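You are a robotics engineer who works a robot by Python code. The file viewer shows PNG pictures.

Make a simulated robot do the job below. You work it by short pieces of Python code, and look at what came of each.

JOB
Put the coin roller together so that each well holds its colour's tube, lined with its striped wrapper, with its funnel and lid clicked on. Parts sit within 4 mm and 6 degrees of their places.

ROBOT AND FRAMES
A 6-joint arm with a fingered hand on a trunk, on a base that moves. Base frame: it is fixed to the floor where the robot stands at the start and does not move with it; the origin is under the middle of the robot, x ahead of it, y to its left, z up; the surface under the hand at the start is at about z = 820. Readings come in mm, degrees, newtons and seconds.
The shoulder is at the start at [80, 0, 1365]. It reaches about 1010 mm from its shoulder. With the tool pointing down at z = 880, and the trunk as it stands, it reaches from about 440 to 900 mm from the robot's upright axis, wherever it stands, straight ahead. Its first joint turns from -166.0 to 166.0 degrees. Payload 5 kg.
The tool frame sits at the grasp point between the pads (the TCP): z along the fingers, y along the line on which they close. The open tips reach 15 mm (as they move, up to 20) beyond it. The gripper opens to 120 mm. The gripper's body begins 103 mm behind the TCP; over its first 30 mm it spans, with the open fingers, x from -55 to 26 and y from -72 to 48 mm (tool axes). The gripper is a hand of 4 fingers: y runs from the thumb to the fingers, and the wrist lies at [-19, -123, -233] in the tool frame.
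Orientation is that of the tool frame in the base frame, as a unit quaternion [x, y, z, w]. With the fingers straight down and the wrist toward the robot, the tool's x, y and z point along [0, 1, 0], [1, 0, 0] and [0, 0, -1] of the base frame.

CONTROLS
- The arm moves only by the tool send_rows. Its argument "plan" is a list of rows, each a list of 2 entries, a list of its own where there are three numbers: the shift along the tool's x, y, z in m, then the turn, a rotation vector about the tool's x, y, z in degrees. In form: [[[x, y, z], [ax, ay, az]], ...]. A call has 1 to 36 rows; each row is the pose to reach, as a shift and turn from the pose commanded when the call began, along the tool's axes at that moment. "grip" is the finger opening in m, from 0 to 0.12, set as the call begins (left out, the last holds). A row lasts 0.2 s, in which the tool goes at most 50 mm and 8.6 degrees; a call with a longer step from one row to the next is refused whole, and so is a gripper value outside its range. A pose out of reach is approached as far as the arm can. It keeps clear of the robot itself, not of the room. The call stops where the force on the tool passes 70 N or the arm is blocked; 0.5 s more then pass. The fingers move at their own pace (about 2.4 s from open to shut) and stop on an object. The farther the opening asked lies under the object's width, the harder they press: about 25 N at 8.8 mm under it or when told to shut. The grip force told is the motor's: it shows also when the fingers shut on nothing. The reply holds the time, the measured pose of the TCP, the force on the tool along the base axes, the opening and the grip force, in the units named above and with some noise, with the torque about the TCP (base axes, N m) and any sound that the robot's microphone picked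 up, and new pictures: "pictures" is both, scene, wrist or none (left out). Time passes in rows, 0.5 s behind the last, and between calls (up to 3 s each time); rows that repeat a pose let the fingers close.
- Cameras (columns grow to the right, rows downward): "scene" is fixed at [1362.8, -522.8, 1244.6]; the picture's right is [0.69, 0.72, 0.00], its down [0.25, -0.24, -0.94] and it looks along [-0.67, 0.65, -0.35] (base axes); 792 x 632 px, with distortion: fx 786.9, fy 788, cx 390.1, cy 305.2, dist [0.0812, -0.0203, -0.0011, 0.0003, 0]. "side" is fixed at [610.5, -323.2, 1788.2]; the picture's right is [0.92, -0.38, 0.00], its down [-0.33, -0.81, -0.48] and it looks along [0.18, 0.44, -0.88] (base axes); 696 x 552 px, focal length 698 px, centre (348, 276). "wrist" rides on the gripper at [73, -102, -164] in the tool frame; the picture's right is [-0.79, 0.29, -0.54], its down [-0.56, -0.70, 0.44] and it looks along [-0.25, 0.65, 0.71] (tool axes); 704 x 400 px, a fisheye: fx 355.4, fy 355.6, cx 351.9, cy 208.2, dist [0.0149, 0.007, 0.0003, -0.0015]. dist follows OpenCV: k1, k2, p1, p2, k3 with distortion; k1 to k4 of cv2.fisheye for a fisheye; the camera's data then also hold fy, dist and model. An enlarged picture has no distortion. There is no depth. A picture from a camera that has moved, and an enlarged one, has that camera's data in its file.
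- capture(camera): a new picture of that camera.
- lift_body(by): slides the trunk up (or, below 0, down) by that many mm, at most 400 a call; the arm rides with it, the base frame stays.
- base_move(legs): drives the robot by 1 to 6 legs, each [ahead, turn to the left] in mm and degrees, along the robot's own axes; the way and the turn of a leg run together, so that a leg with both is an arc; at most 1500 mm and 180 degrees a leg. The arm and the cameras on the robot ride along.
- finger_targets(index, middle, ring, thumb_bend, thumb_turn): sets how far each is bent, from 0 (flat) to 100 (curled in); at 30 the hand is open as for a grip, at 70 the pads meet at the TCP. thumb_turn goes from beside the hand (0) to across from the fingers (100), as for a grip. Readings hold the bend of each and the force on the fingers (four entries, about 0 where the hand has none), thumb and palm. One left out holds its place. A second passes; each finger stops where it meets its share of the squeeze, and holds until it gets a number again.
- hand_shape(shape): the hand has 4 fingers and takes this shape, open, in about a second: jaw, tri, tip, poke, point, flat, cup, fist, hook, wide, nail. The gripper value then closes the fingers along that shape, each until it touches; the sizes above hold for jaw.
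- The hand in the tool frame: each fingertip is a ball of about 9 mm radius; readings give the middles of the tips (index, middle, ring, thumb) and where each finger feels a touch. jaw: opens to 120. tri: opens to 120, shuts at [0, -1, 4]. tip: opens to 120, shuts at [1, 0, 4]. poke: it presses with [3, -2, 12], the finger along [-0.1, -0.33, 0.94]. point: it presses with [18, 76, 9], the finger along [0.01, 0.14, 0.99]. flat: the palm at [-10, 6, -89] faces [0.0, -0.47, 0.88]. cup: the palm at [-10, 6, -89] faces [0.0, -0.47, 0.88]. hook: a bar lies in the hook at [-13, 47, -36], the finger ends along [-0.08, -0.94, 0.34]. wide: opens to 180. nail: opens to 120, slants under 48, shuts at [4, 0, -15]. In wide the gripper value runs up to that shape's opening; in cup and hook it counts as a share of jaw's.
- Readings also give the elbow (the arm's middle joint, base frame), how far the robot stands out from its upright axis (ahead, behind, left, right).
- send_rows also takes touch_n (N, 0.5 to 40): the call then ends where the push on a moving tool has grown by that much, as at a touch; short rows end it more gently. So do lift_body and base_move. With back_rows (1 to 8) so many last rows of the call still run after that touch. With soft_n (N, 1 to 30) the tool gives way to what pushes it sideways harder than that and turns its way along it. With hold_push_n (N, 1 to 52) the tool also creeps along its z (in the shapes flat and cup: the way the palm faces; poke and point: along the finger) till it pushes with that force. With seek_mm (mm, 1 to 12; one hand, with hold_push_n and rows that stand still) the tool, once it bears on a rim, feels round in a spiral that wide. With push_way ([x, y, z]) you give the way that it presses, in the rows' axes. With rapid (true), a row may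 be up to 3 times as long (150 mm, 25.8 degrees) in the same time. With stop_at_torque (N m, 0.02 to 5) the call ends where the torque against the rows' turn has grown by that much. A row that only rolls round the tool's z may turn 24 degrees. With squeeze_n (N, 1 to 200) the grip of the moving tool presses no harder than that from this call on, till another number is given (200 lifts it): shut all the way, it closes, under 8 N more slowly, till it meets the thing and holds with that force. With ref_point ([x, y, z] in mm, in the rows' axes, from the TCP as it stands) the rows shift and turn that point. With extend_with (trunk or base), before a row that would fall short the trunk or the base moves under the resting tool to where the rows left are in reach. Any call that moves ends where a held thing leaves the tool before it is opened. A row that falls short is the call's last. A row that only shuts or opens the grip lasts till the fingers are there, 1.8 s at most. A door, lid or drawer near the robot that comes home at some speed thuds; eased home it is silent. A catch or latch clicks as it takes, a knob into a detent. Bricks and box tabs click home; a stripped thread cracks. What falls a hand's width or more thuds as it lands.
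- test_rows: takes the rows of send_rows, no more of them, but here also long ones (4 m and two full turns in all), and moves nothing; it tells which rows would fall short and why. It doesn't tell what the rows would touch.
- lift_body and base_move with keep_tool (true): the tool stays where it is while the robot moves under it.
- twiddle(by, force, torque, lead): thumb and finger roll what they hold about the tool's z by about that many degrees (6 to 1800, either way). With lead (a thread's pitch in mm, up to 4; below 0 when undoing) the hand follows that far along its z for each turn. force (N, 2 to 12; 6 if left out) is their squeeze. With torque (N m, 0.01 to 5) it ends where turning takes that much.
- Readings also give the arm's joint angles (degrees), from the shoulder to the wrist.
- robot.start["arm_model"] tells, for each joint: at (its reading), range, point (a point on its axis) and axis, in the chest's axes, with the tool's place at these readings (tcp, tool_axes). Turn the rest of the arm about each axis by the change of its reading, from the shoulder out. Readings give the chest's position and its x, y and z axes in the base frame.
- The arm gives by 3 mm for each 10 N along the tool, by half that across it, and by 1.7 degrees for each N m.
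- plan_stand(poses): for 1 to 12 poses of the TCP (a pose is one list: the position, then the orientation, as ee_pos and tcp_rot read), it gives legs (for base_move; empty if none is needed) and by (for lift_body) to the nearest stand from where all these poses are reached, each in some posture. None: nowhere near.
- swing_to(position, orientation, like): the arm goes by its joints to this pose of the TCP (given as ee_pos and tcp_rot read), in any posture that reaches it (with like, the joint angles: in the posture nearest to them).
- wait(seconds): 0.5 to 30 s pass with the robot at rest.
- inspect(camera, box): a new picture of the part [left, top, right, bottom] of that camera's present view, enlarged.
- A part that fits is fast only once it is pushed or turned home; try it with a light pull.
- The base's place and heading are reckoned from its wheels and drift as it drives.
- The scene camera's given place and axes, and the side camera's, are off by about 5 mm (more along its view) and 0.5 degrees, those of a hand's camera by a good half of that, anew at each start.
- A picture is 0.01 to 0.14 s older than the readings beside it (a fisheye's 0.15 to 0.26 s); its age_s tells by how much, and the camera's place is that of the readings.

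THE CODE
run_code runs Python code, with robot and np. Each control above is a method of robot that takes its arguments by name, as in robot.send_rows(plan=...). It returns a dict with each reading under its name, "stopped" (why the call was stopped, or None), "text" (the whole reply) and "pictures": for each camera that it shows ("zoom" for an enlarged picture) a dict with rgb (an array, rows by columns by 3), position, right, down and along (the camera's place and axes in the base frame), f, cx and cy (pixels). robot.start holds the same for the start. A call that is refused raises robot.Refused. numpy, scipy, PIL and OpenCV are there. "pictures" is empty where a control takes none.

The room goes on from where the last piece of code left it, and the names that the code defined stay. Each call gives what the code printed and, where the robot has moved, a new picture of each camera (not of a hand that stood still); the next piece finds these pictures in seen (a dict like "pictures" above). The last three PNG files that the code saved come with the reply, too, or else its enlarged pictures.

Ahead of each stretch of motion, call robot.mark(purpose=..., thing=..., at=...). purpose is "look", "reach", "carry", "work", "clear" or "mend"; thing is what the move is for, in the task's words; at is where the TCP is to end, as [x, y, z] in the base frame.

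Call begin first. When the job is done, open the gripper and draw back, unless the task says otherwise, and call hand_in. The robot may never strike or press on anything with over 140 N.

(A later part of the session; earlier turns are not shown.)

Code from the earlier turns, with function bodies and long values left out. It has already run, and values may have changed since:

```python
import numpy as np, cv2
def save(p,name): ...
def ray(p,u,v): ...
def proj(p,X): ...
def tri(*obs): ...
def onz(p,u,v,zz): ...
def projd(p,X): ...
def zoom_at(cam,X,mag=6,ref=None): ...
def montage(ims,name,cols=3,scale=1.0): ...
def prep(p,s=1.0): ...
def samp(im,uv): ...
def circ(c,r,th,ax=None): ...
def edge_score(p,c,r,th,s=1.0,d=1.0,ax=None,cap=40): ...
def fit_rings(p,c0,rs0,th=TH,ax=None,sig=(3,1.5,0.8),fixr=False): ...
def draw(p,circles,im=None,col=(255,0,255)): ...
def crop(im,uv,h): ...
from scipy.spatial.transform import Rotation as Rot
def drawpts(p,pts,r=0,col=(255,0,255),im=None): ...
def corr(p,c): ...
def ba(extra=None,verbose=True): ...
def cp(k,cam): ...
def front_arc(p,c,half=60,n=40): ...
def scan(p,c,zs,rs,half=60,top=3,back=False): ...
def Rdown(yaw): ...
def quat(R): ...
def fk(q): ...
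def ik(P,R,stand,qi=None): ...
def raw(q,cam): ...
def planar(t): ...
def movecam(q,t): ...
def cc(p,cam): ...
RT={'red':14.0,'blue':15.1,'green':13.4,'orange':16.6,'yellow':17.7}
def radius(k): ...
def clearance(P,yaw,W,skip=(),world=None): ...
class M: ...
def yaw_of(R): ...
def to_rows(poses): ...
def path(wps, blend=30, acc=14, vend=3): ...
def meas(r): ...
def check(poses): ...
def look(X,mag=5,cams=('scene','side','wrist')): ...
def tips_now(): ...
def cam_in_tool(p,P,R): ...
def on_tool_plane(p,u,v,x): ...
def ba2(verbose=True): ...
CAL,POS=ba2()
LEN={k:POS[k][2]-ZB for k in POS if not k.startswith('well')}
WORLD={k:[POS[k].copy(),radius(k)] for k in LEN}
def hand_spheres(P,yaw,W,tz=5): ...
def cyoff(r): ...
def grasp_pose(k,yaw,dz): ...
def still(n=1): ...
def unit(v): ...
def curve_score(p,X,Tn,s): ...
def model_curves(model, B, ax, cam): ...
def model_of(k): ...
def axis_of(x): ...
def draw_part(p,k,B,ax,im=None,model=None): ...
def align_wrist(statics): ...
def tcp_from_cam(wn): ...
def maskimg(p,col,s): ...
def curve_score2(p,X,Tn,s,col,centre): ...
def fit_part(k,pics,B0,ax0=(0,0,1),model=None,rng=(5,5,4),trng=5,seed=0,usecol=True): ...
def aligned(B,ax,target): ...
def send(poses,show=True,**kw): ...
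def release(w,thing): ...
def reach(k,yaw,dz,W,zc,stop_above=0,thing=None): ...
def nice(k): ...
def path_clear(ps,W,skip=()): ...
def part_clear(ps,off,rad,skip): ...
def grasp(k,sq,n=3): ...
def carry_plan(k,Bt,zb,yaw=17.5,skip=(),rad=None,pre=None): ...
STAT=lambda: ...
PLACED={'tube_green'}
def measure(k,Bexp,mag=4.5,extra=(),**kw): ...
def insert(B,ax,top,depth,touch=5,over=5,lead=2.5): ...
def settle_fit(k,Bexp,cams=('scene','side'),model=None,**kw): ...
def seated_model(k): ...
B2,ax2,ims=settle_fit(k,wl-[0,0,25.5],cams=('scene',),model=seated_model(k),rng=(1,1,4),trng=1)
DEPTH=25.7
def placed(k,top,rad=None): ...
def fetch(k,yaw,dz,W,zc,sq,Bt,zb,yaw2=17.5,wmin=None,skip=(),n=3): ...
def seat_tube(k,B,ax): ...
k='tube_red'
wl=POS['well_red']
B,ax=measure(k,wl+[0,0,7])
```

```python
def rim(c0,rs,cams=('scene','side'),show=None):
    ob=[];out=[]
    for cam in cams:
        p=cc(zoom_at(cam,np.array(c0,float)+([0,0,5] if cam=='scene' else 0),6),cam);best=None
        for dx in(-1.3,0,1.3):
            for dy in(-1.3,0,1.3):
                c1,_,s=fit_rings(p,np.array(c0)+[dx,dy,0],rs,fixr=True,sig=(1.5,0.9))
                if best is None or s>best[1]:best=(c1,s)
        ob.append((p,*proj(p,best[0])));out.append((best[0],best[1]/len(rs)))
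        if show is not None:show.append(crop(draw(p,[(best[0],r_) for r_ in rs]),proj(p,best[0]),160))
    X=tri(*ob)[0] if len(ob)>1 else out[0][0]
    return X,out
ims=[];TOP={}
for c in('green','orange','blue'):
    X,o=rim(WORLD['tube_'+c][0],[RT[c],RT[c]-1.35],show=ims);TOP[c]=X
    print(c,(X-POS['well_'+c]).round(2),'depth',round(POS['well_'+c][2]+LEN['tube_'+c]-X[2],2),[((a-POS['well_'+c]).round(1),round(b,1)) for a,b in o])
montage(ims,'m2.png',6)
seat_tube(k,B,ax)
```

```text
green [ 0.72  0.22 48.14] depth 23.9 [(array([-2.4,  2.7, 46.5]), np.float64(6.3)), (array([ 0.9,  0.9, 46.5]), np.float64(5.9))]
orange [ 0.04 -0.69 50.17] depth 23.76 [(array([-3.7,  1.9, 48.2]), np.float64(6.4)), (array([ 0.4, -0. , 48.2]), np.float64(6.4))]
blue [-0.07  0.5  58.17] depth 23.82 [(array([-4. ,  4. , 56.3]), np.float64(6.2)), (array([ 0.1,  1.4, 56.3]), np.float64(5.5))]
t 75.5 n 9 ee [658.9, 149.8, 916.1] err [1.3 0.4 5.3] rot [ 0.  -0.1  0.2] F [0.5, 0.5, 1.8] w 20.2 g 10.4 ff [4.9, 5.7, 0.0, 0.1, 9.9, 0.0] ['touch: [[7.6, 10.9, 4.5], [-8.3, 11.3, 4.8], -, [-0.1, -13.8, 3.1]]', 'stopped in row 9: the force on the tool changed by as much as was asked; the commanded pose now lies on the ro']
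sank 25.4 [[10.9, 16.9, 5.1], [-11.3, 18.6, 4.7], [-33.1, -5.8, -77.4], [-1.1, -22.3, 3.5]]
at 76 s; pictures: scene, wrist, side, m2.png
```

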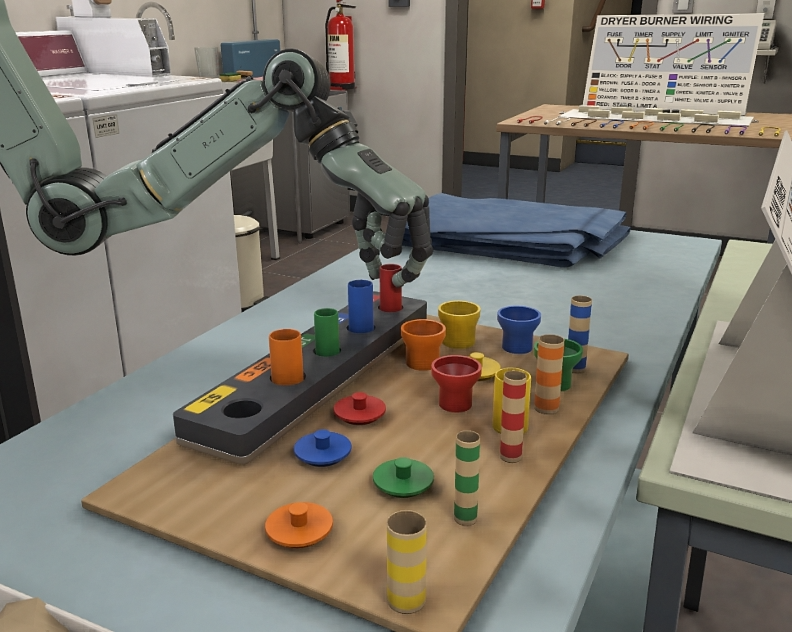

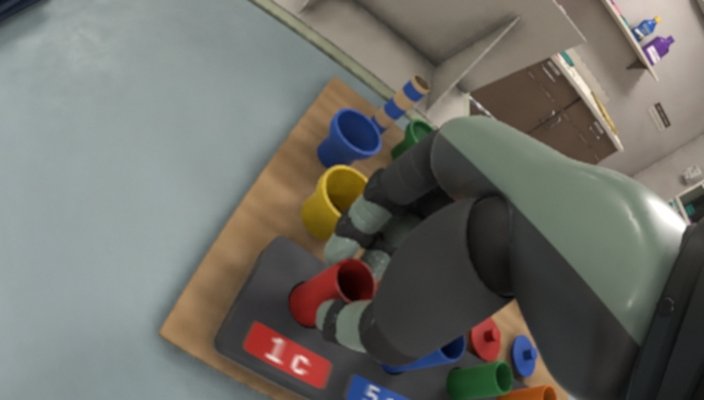

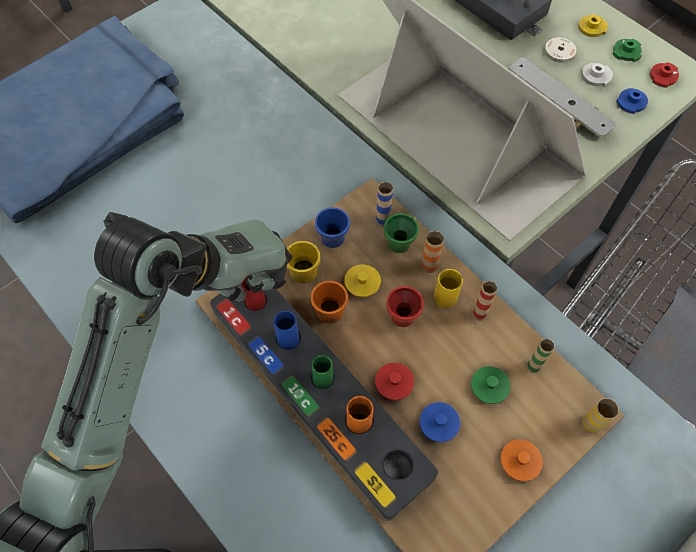

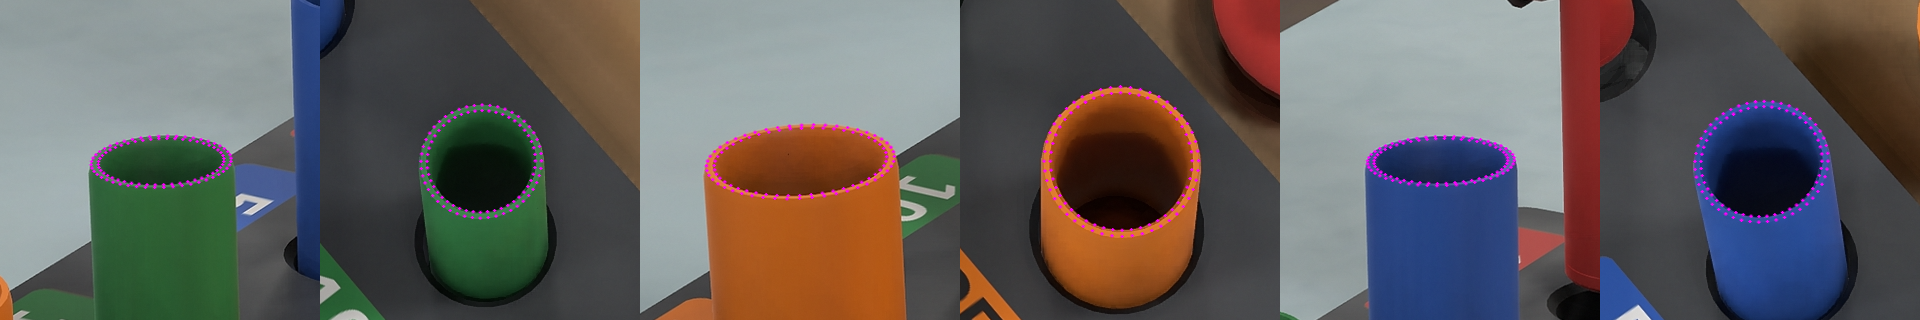

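```python
DEPTH=23.9
for c in TOP:WORLD['tube_'+c][0]=TOP[c]
TOP['red']=POS['well_red']+[0,0,LEN['tube_red']-DEPTH];WORLD['tube_red'][0]=TOP['red']
r=release(36,'red tube')
def fetch(k,yaw,dz,W,zc,sq,Bt,zb,yaw2=17.5,wmin=None,skip=(),n=3,between=None):
    ps,G,R=reach(k,yaw,dz,W,zc)
    c=path_clear(ps,W,[k,M.prev]+list(skip));print('reach clearance',c);assert c[0]>3
    r=send(ps,grip=W)
    assert not r['stopped'] and np.linalg.norm(r['ft_force'])<3 and max(r['finger forces'])<0.6
    r=grasp(k,sq,n)
    if between:between()
    assert r['grip_width']>(wmin if wmin is not None else 2*radius(k)-12) and r['grip_force']>1
    ps=carry_plan(k,Bt() if callable(Bt) else Bt,zb,yaw2,skip)
    robot.mark(purpose='carry',thing=nice(k),at=ps[-1][0].round().tolist())
    r=send(ps);print(r['fingertips'])
    return r
def upd(c):
    def f():
        ims=[];X,o=rim(TOP[c],[RT[c],RT[c]-1.35],show=ims);montage(ims,'m2.png',2)
        print('rim',c,(X-POS['well_'+c]).round(2),'depth',round(POS['well_'+c][2]+LEN['tube_'+c]-X[2],2),[round(b,1) for a,b in o])
        if min(b for a,b in o)>4.5 and np.linalg.norm(X-TOP[c])<2:TOP[c]=X
    return f
k='wrap_red'
r=fetch(k,20,-3,33,962,4,lambda:TOP['red']+[0,0,7],934,between=upd('red'),skip=['tube_red'])
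def tubes_static(ex): return [(TOP[c],[RT[c],RT[c]-1.35]) for c in TOP if c!=ex and 'wrap_'+c not in PLACED]
B,ax=measure(k,TOP['red']+[0,0,7],extra=tubes_static('red'))
```

```text
t 77.0 n 1 ee [657.3, 150.7, 914.2] err [-0.3  1.3 -1.9] rot [ 0.  -0.1  0.2] F [0.2, 0.0, -0.2] w 36.8 g 0.0 ff [0.0, 0.1, 0.0, 0.0, 0.0, 0.1] ['mean force: [0.14, -0.21, 0.86]']
reach clearance (32.0, 'tube_yellow')
t 80.3 n 14 ee [963.5, 16.4, 915.1] err [-0.1  0.1 -1.6] rot [-0.1  0.1  0.1] F [0.7, 0.0, -0.6] w 33.1 g 0.1 ff [0.0, 0.0, 0.0, 0.0, 0.0, 0.0] []
t 81.9 n 3 ee [963.6, 16.6, 916.3] err [ 0.   0.3 -0.4] rot [-0.1  0.1  0.1] F [-0.4, -0.9, -0.1] w 13.4 g 3.4 ff [2.0, 2.1, 0.0, 0.0, 4.0, 0.0] ['mean force: [-0.12, 0.03, 0.28]', 'touch: [[6.7, 9.2, 4.8], [-6.3, 9.9, 5.1], -, [0.3, -10.2, 2.3]]']
tips [[11.7, 13.8, 5.5], [-11.3, 15.2, 5.6], [-32.9, -7.5, -71.5], [0.9, -19.4, 4.2]]
rim red [-0.27  0.45 56.07] depth 23.88 [np.float64(8.1), np.float64(6.6)]
part clearance (28.9, 'tube_yellow') hand (33.6, 'tube_yellow')
t 85.4 n 15 ee [654.5, 152.9, 1012.7] err [-1.9  1.5 -1. ] rot [ 0.2  0.  -0. ] F [-0.2, 0.7, -0.1] w 12.1 g 4.2 ff [2.5, 2.4, 0.0, 0.0, 4.1, 0.0] ['touch: [[6.7, 9.1, 5.3], [-5.4, 10.3, 4.9], -, [0.5, -11.1, 4.7]]']
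[[10.1, 14.1, 5.1], [-10.8, 14.2, 4.8], [-32.6, -5.7, -73.9], [0.9, -19.4, 4.2]]
wrist shift [-0.72  1.57  0.78] 6 tcp-cmd [-1.4  1.9 -1.6]
['scene', 'side', 'wrist'] bottom-exp [ 0.69  4.69 -0.7 ] tilt [-2.1  -1.22] 2725
['scene', 'side'] bottom-exp [ 0.87  4.75 -1.  ] tilt [-2.54 -0.9 ] 1975
['scene', 'wrist'] bottom-exp [ 1.1   4.46 -0.73] tilt [-2.13 -1.21] 1960
at 85 s; pictures: scene, wrist, side, m2.png, m1.png
```

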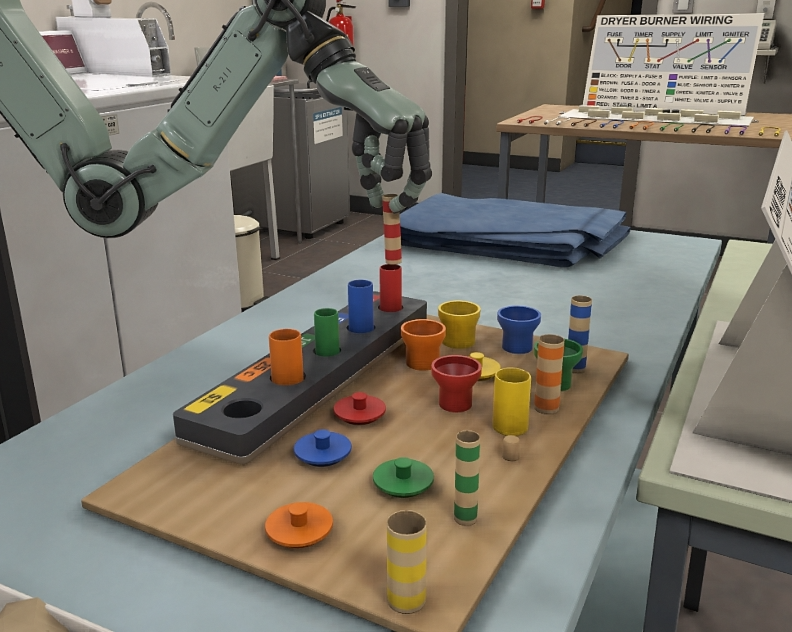

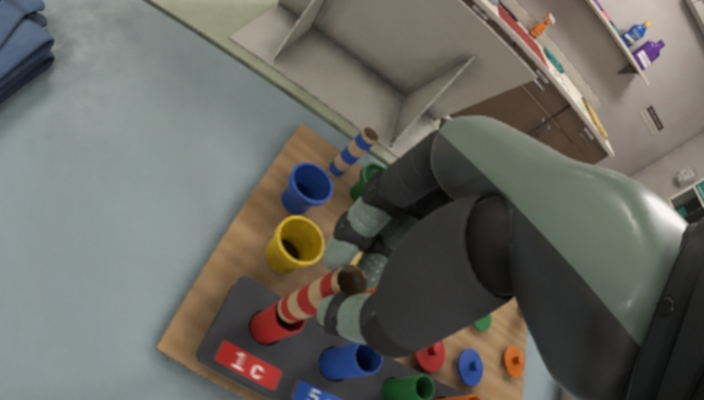

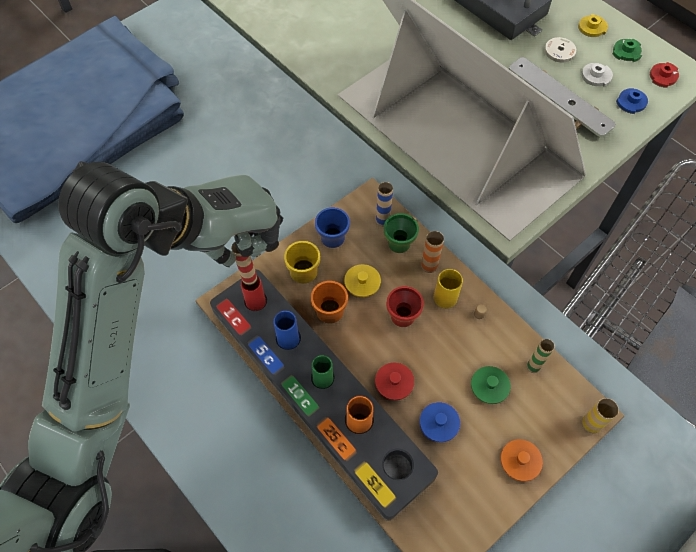

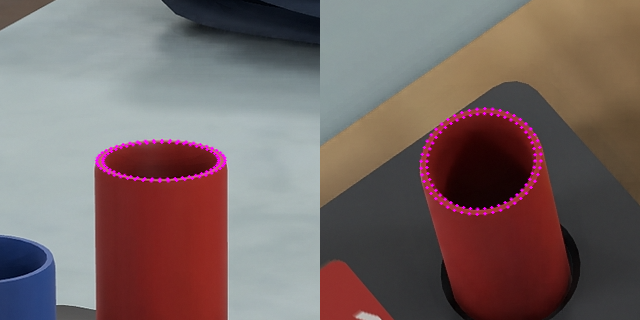

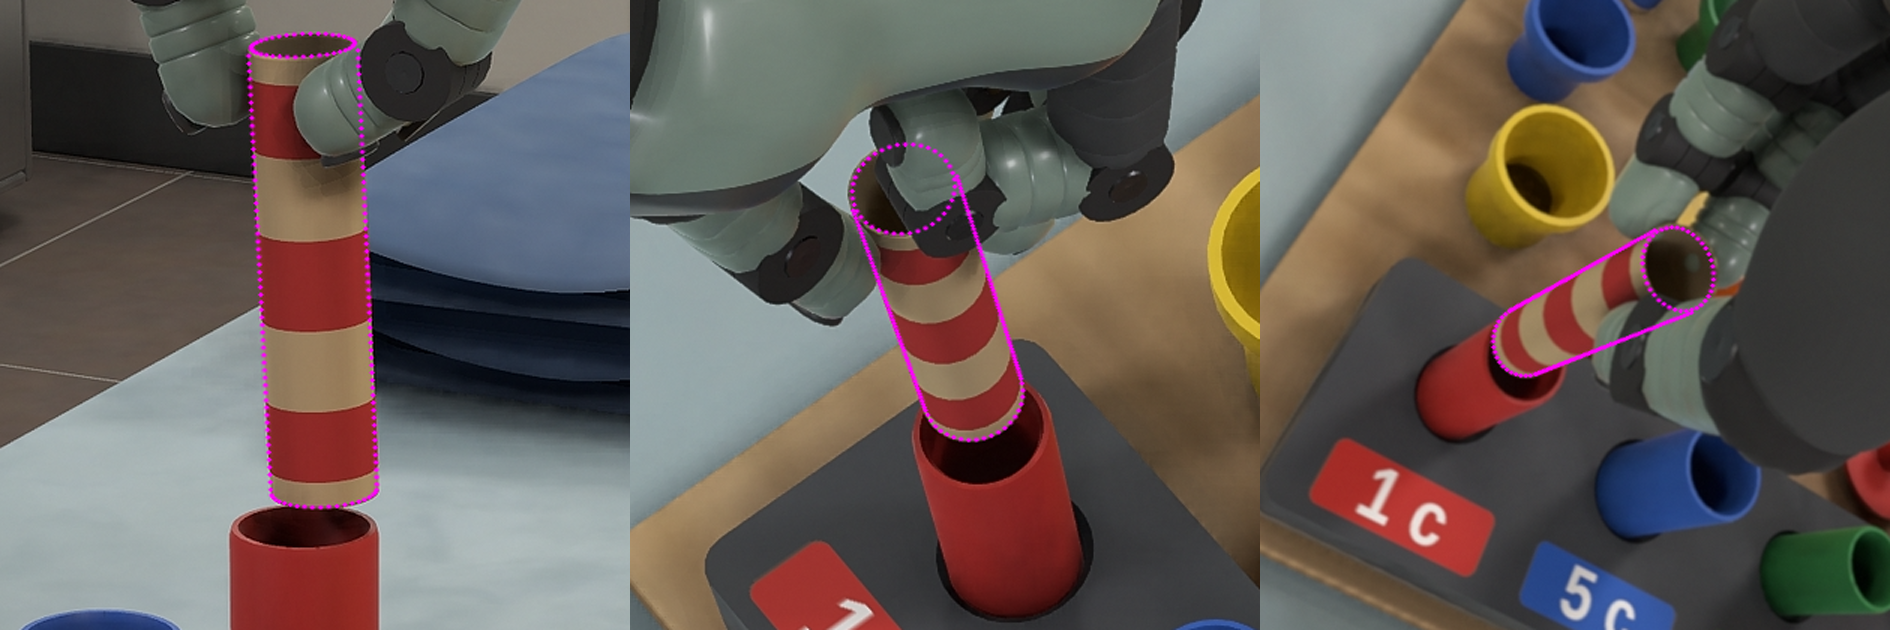

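```python
def slide_wrap(k,B,ax,stick=15.5):
    c=k.split('_')[1];Pa,Ra=aligned(B,ax,TOP[c]+[0,0,4]);dep=LEN[k]-stick
    ps=path([(Pa,Ra,4),(Pa-[0,0,8],None,4),(Pa-[0,0,4+dep],None,5)],blend=1.0,vend=2)
    r=send(ps,touch_n=2.5);sk=Pa[2]-4-r['ee_pos'][2];print('sank',round(sk,1),'of',round(dep,1),r['fingertips'])
    return sk>dep-5
ok=slide_wrap(k,B,ax)
L=look(TOP['red']+[0,0,5],6)
montage([L[c]['rgb'] for c in L],'m1.png',3,0.8)
```

```text
t 87.2 n 20 ee [658.1, 149.0, 1005.9] err [-0.8  0.5 70.8] rot [-0.   0.1 -0.1] F [-0.4, 0.1, 0.3] w 12.1 g 4.2 ff [3.1, 3.0, 0.0, 0.0, 5.1, 0.0] ['touch: [[6.9, 9.4, 5.3], [-5.5, 9.6, 4.8], -, [1.2, -10.0, 3.4]]', 'stopped in row 7: the force on the tool changed by as much as was asked; the commanded pose now lies on the ro']
sank 1.6 of 72.5 [[11.1, 14.6, 5.5], [-11.0, 15.1, 5.7], [-32.6, -5.7, -73.9], [-0.2, -18.1, 4.0]]
at 87 s; pictures: scene, wrist, side, m1.png
```

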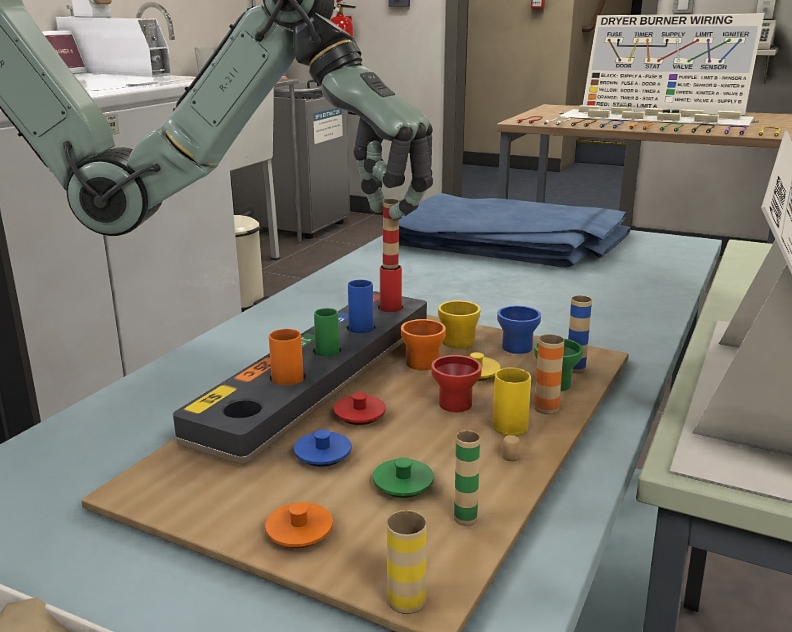

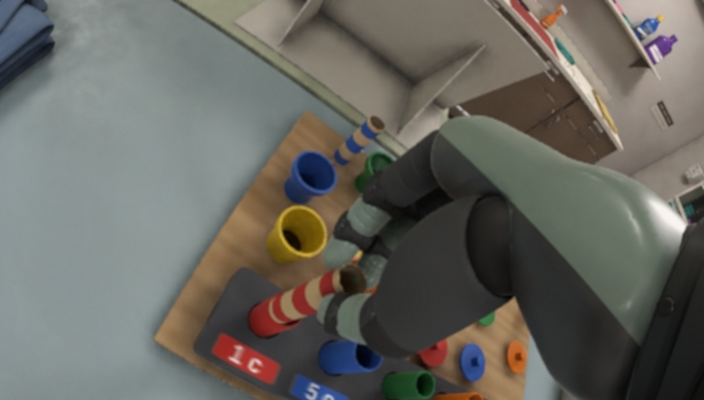

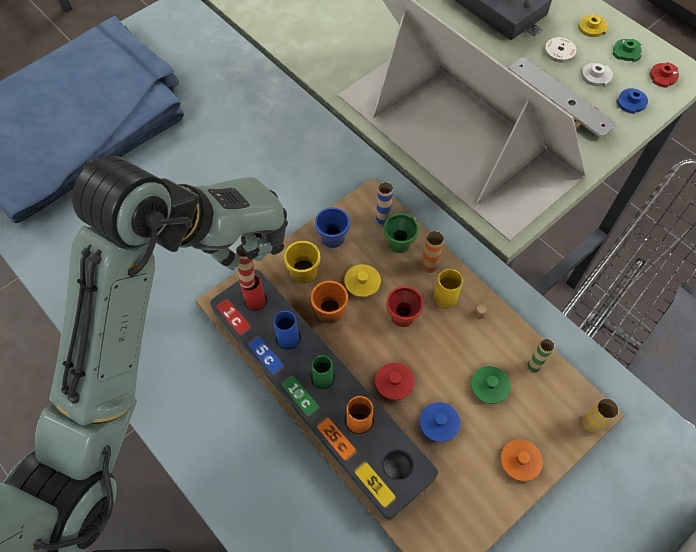

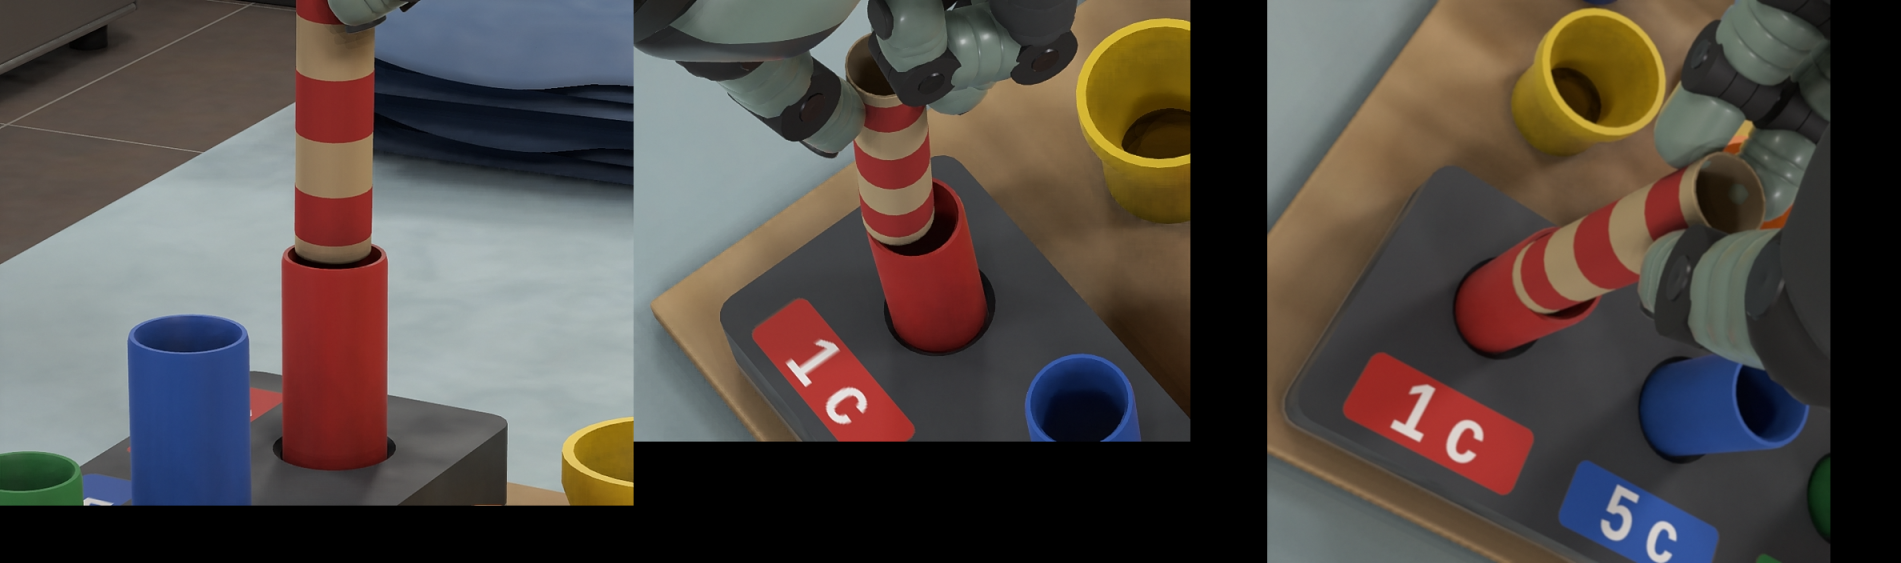

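```python
Bprev,axprev=B,ax
B,ax=measure(k,TOP['red']+[-2,2,0.5],extra=tubes_static('red'),trng=7)
print('bottom-rim',(B-TOP['red']).round(2),'top-cmd',(B+ax*LEN[k]-M.P).round(2),'yaw',yaw_of(M.R),M.R[:,2])
```

```text
wrist shift [ 0.68  1.67 -1.42] 6 tcp-cmd [ 0.3  3.  -1.2]
['scene', 'side', 'wrist'] bottom-exp [-1.99  1.62 -0.31] tilt [ 3.96 -2.57] 2830
['scene', 'side'] bottom-exp [-1.95  1.56 -0.32] tilt [ 3.92 -2.52] 2076
['scene', 'wrist'] bottom-exp [-2.97  2.62 -1.41] tilt [ 2.89 -1.7 ] 1980
bottom-rim [-3.99  3.62  0.19] top-cmd [1.34 2.83 3.71] yaw 17.4890796143743 [-0.0365957  -0.02120859 -0.99910507]
at 87 s; pictures: m1.png
```

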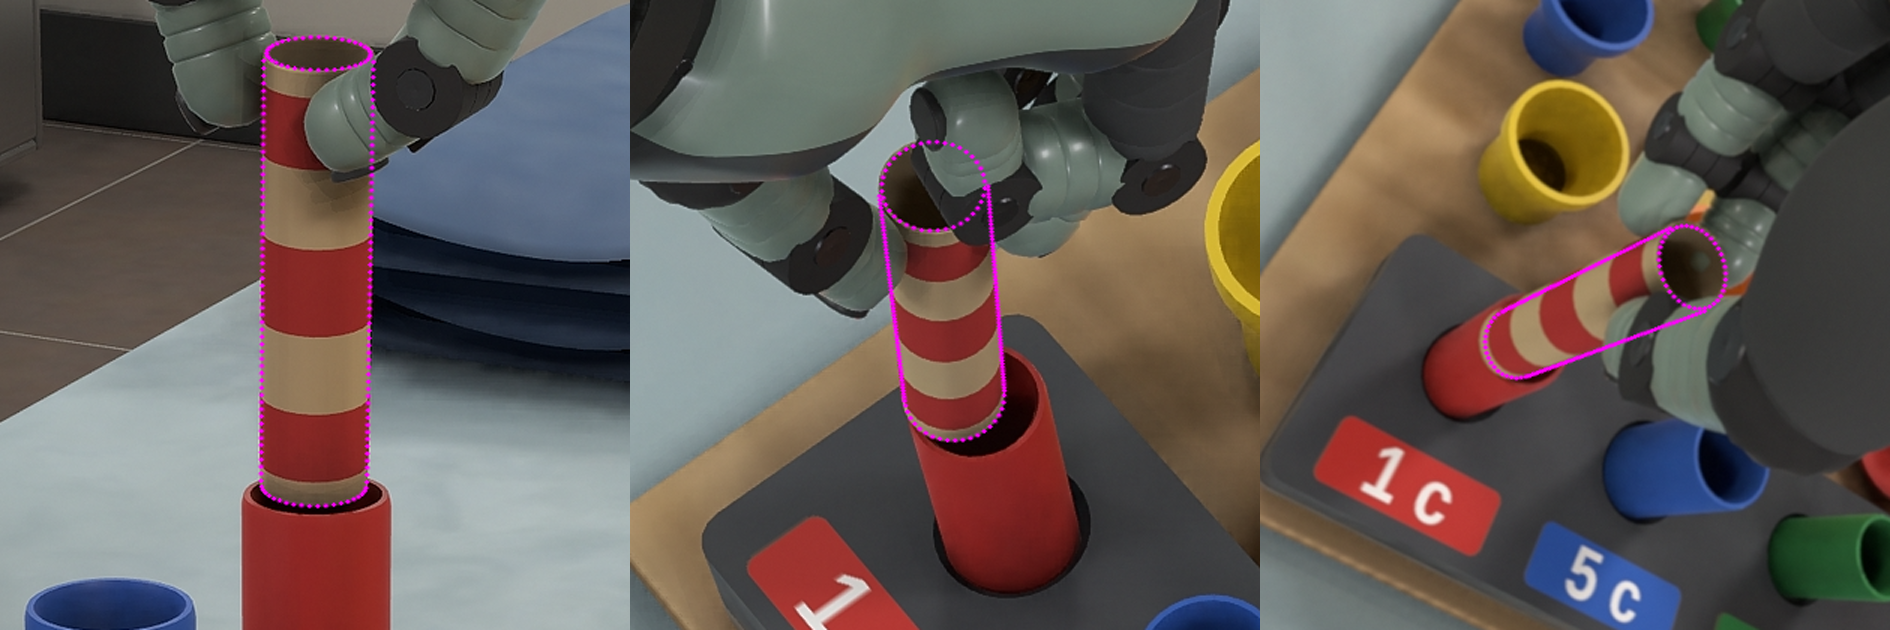

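```python
robot.mark(purpose='mend',thing=nice(k),at=(M.P+[0,0,3]).round().tolist())
Pa,Ra=aligned(B,ax,TOP['red']+[0,0,3])
ps=path([(M.P+[0,0,2.5],M.R,3),(Pa,Ra,8)],blend=1.0,vend=2)
r=send(ps);print(r['fingertips'])
B,ax=measure(k,TOP['red']+[0,0,3],extra=tubes_static('red'))
print('bottom-rim',(B-TOP['red']).round(2))
```

```text
t 88.8 n 5 ee [657.1, 148.7, 1007.8] err [ 0.1  0.  -1.3] rot [-0.2 -0.1  0. ] F [-0.4, -0.4, 0.4] w 12.5 g 4.7 ff [3.1, 3.6, 0.0, 0.0, 5.4, 0.0] ['touch: [[6.8, 9.4, 4.5], [-6.3, 9.4, 5.0], -, [1.4, -10.6, 3.6]]']
[[11.1, 14.6, 5.5], [-11.1, 14.0, 4.8], [-32.6, -5.7, -73.9], [1.5, -18.4, 3.1]]
wrist shift [-1.48  2.97 -0.59] 6 tcp-cmd [ 0.2  3.3 -1.9]
['scene', 'side', 'wrist'] bottom-exp [ 1.52 -2.55 -0.91] tilt [-1.21  1.69] 2663
['scene', 'side'] bottom-exp [ 1.54 -2.63 -0.82] tilt [-1.1   1.58] 1996
['scene', 'wrist'] bottom-exp [ 0.3  -1.18 -1.69] tilt [-2.37  2.47] 1920
bottom-rim [ 1.52 -2.55  2.09]
at 89 s; pictures: scene, wrist, side, m1.png
```

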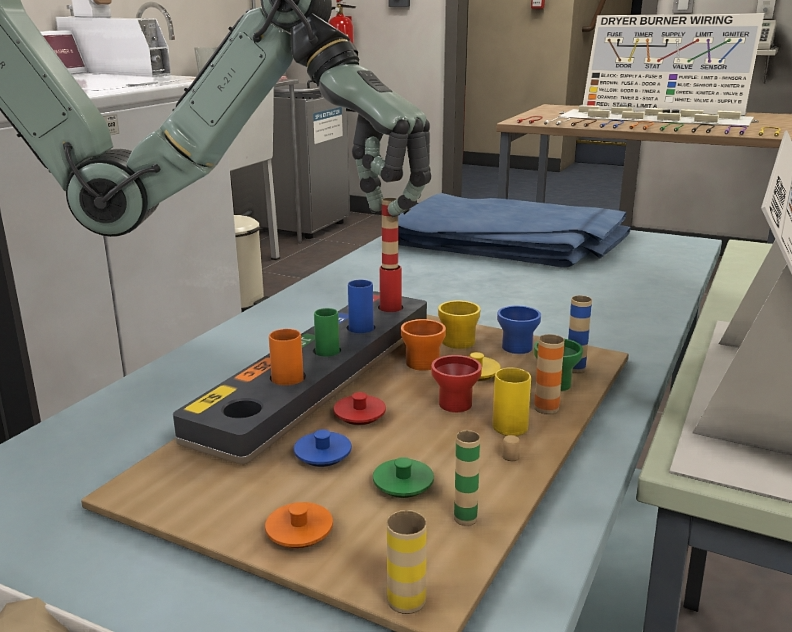

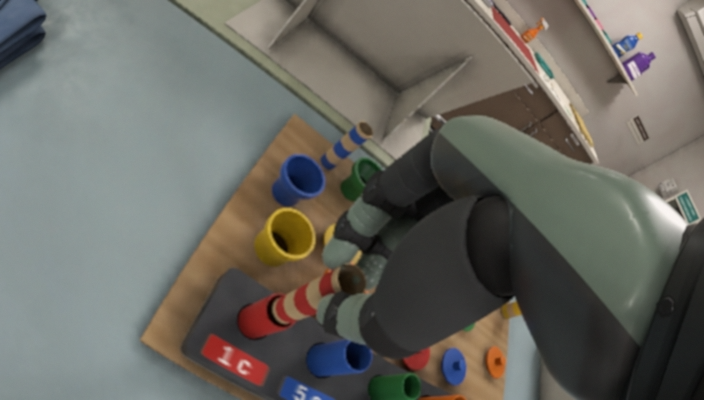

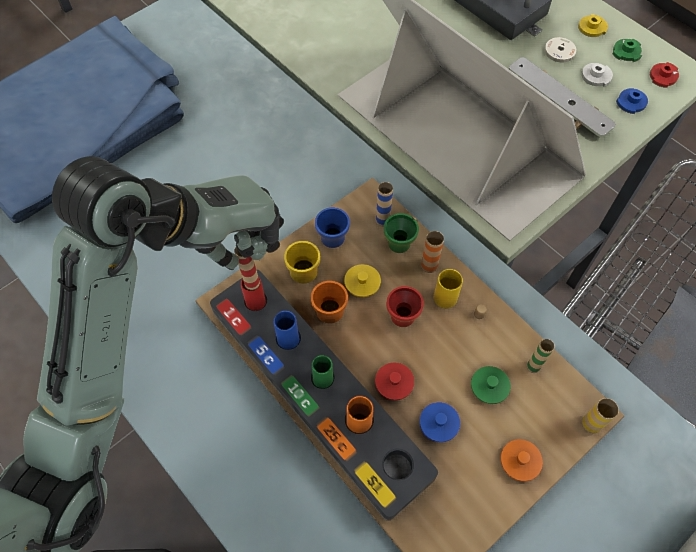

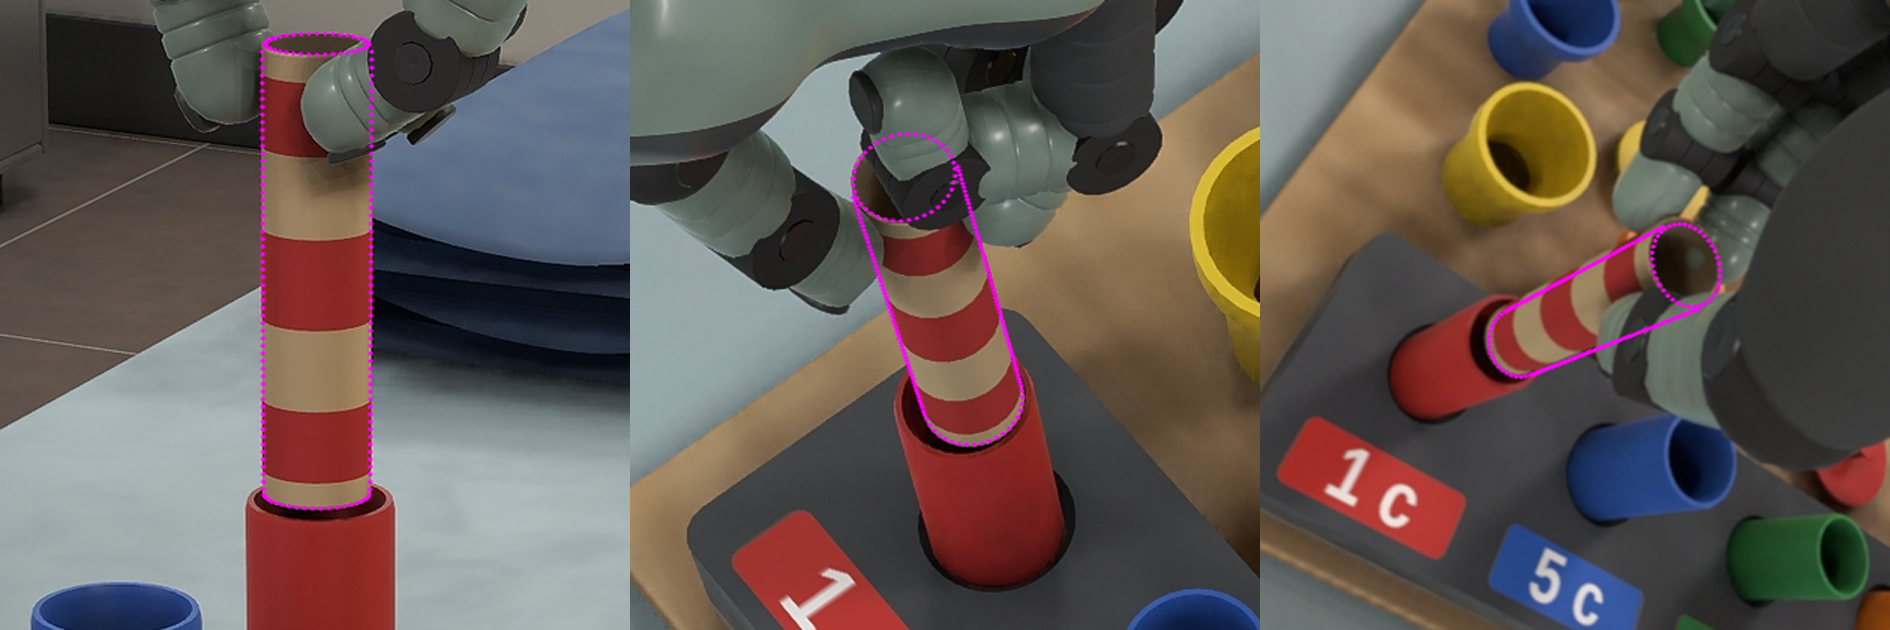

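```python
Pa,Ra=aligned(B,ax,TOP['red']+[0,0,2.2])
r=send([((M.P+Pa)/2,Rot.from_matrix(np.array([M.R,Ra])).mean().as_matrix()),(Pa,Ra)]);print(r['fingertips'])
B,ax=measure(k,TOP['red']+[0,0,2.2],extra=tubes_static('red'))
e=B-TOP['red'];print('bottom-rim',e.round(2))
def slide_wrap(k,B,ax,stick=15.5):
    c=k.split('_')[1];h=B[2]-TOP[c][2];Pa,Ra=aligned(B,ax,TOP[c]+[0,0,h]);dep=LEN[k]-stick
    # straight down first; what is left of the lean is taken out once the foot is inside
    P1_=M.P+np.r_[(TOP[c]-B)[:2]*0.7,-h-4]
    ps=path([(P1_,M.R,3),(Pa-[0,0,h+24],Ra,5),(Pa-[0,0,h+dep],None,5)],blend=1.0,vend=2)
    r=send(ps,touch_n=2.5);sk=Pa[2]-h-r['ee_pos'][2];print('sank',round(sk,1),'of',round(dep,1),r['fingertips'])
    return sk>dep-5
if np.hypot(*e[:2])<1.3:
    robot.mark(purpose='carry',thing=nice(k),at=(M.P-[0,0,74]).round().tolist())
    ok=slide_wrap(k,B,ax)
    L=look(TOP['red']+[0,0,5],6)
    montage([L[c]['rgb'] for c in L],'m2.png',3,0.8)
```

```text
t 89.5 n 2 ee [658.1, 150.7, 1008.0] err [ 0.8  2.  -1.1] rot [-0.3 -0.3 -0. ] F [0.2, -0.3, 0.4] w 12.6 g 4.2 ff [3.1, 3.5, 0.1, 0.0, 5.5, 0.0] ['touch: [[7.5, 9.6, 4.2], [-5.9, 9.3, 5.9], -, [1.3, -9.3, 4.3]]']
[[11.1, 14.6, 5.5], [-11.1, 14.0, 4.8], [-32.6, -5.7, -73.9], [1.5, -18.4, 3.1]]
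wrist shift [-1.24 -1.12 -2.38] 6 tcp-cmd [-0.4  0.6 -2.6]
['scene', 'side', 'wrist'] bottom-exp [0.93 0.2  0.81] tilt [-0.32  0.09] 2652
['scene', 'side'] bottom-exp [0.98 0.14 0.77] tilt [-0.55  0.37] 2003
['scene', 'wrist'] bottom-exp [ 3.74 -2.4  -1.99] tilt [-0.91  0.53] 1829
bottom-rim [0.93 0.2  3.01]
t 93.7 n 17 ee [657.7, 150.1, 937.3] err [0.8 1.7 3.6] rot [ 0.  -0.2 -0. ] F [1.5, -0.4, 0.4] w 11.7 g 4.3 ff [2.2, 3.7, 0.1, 0.0, 4.1, 0.0] ['touch: [[7.3, 8.8, 5.3], [-5.7, 8.7, 6.1], -, [1.9, -10.3, 4.2]]', 'stopped in row 17: the force on the tool changed by as much as was asked; the commanded pose now lies on the r']
sank 68.8 of 72.5 [[12.0, 15.4, 5.1], [-11.1, 14.0, 4.8], [-32.6, -5.7, -73.9], [0.4, -19.4, 3.4]]
at 94 s; pictures: scene, wrist, side, m1.png, m2.png
```

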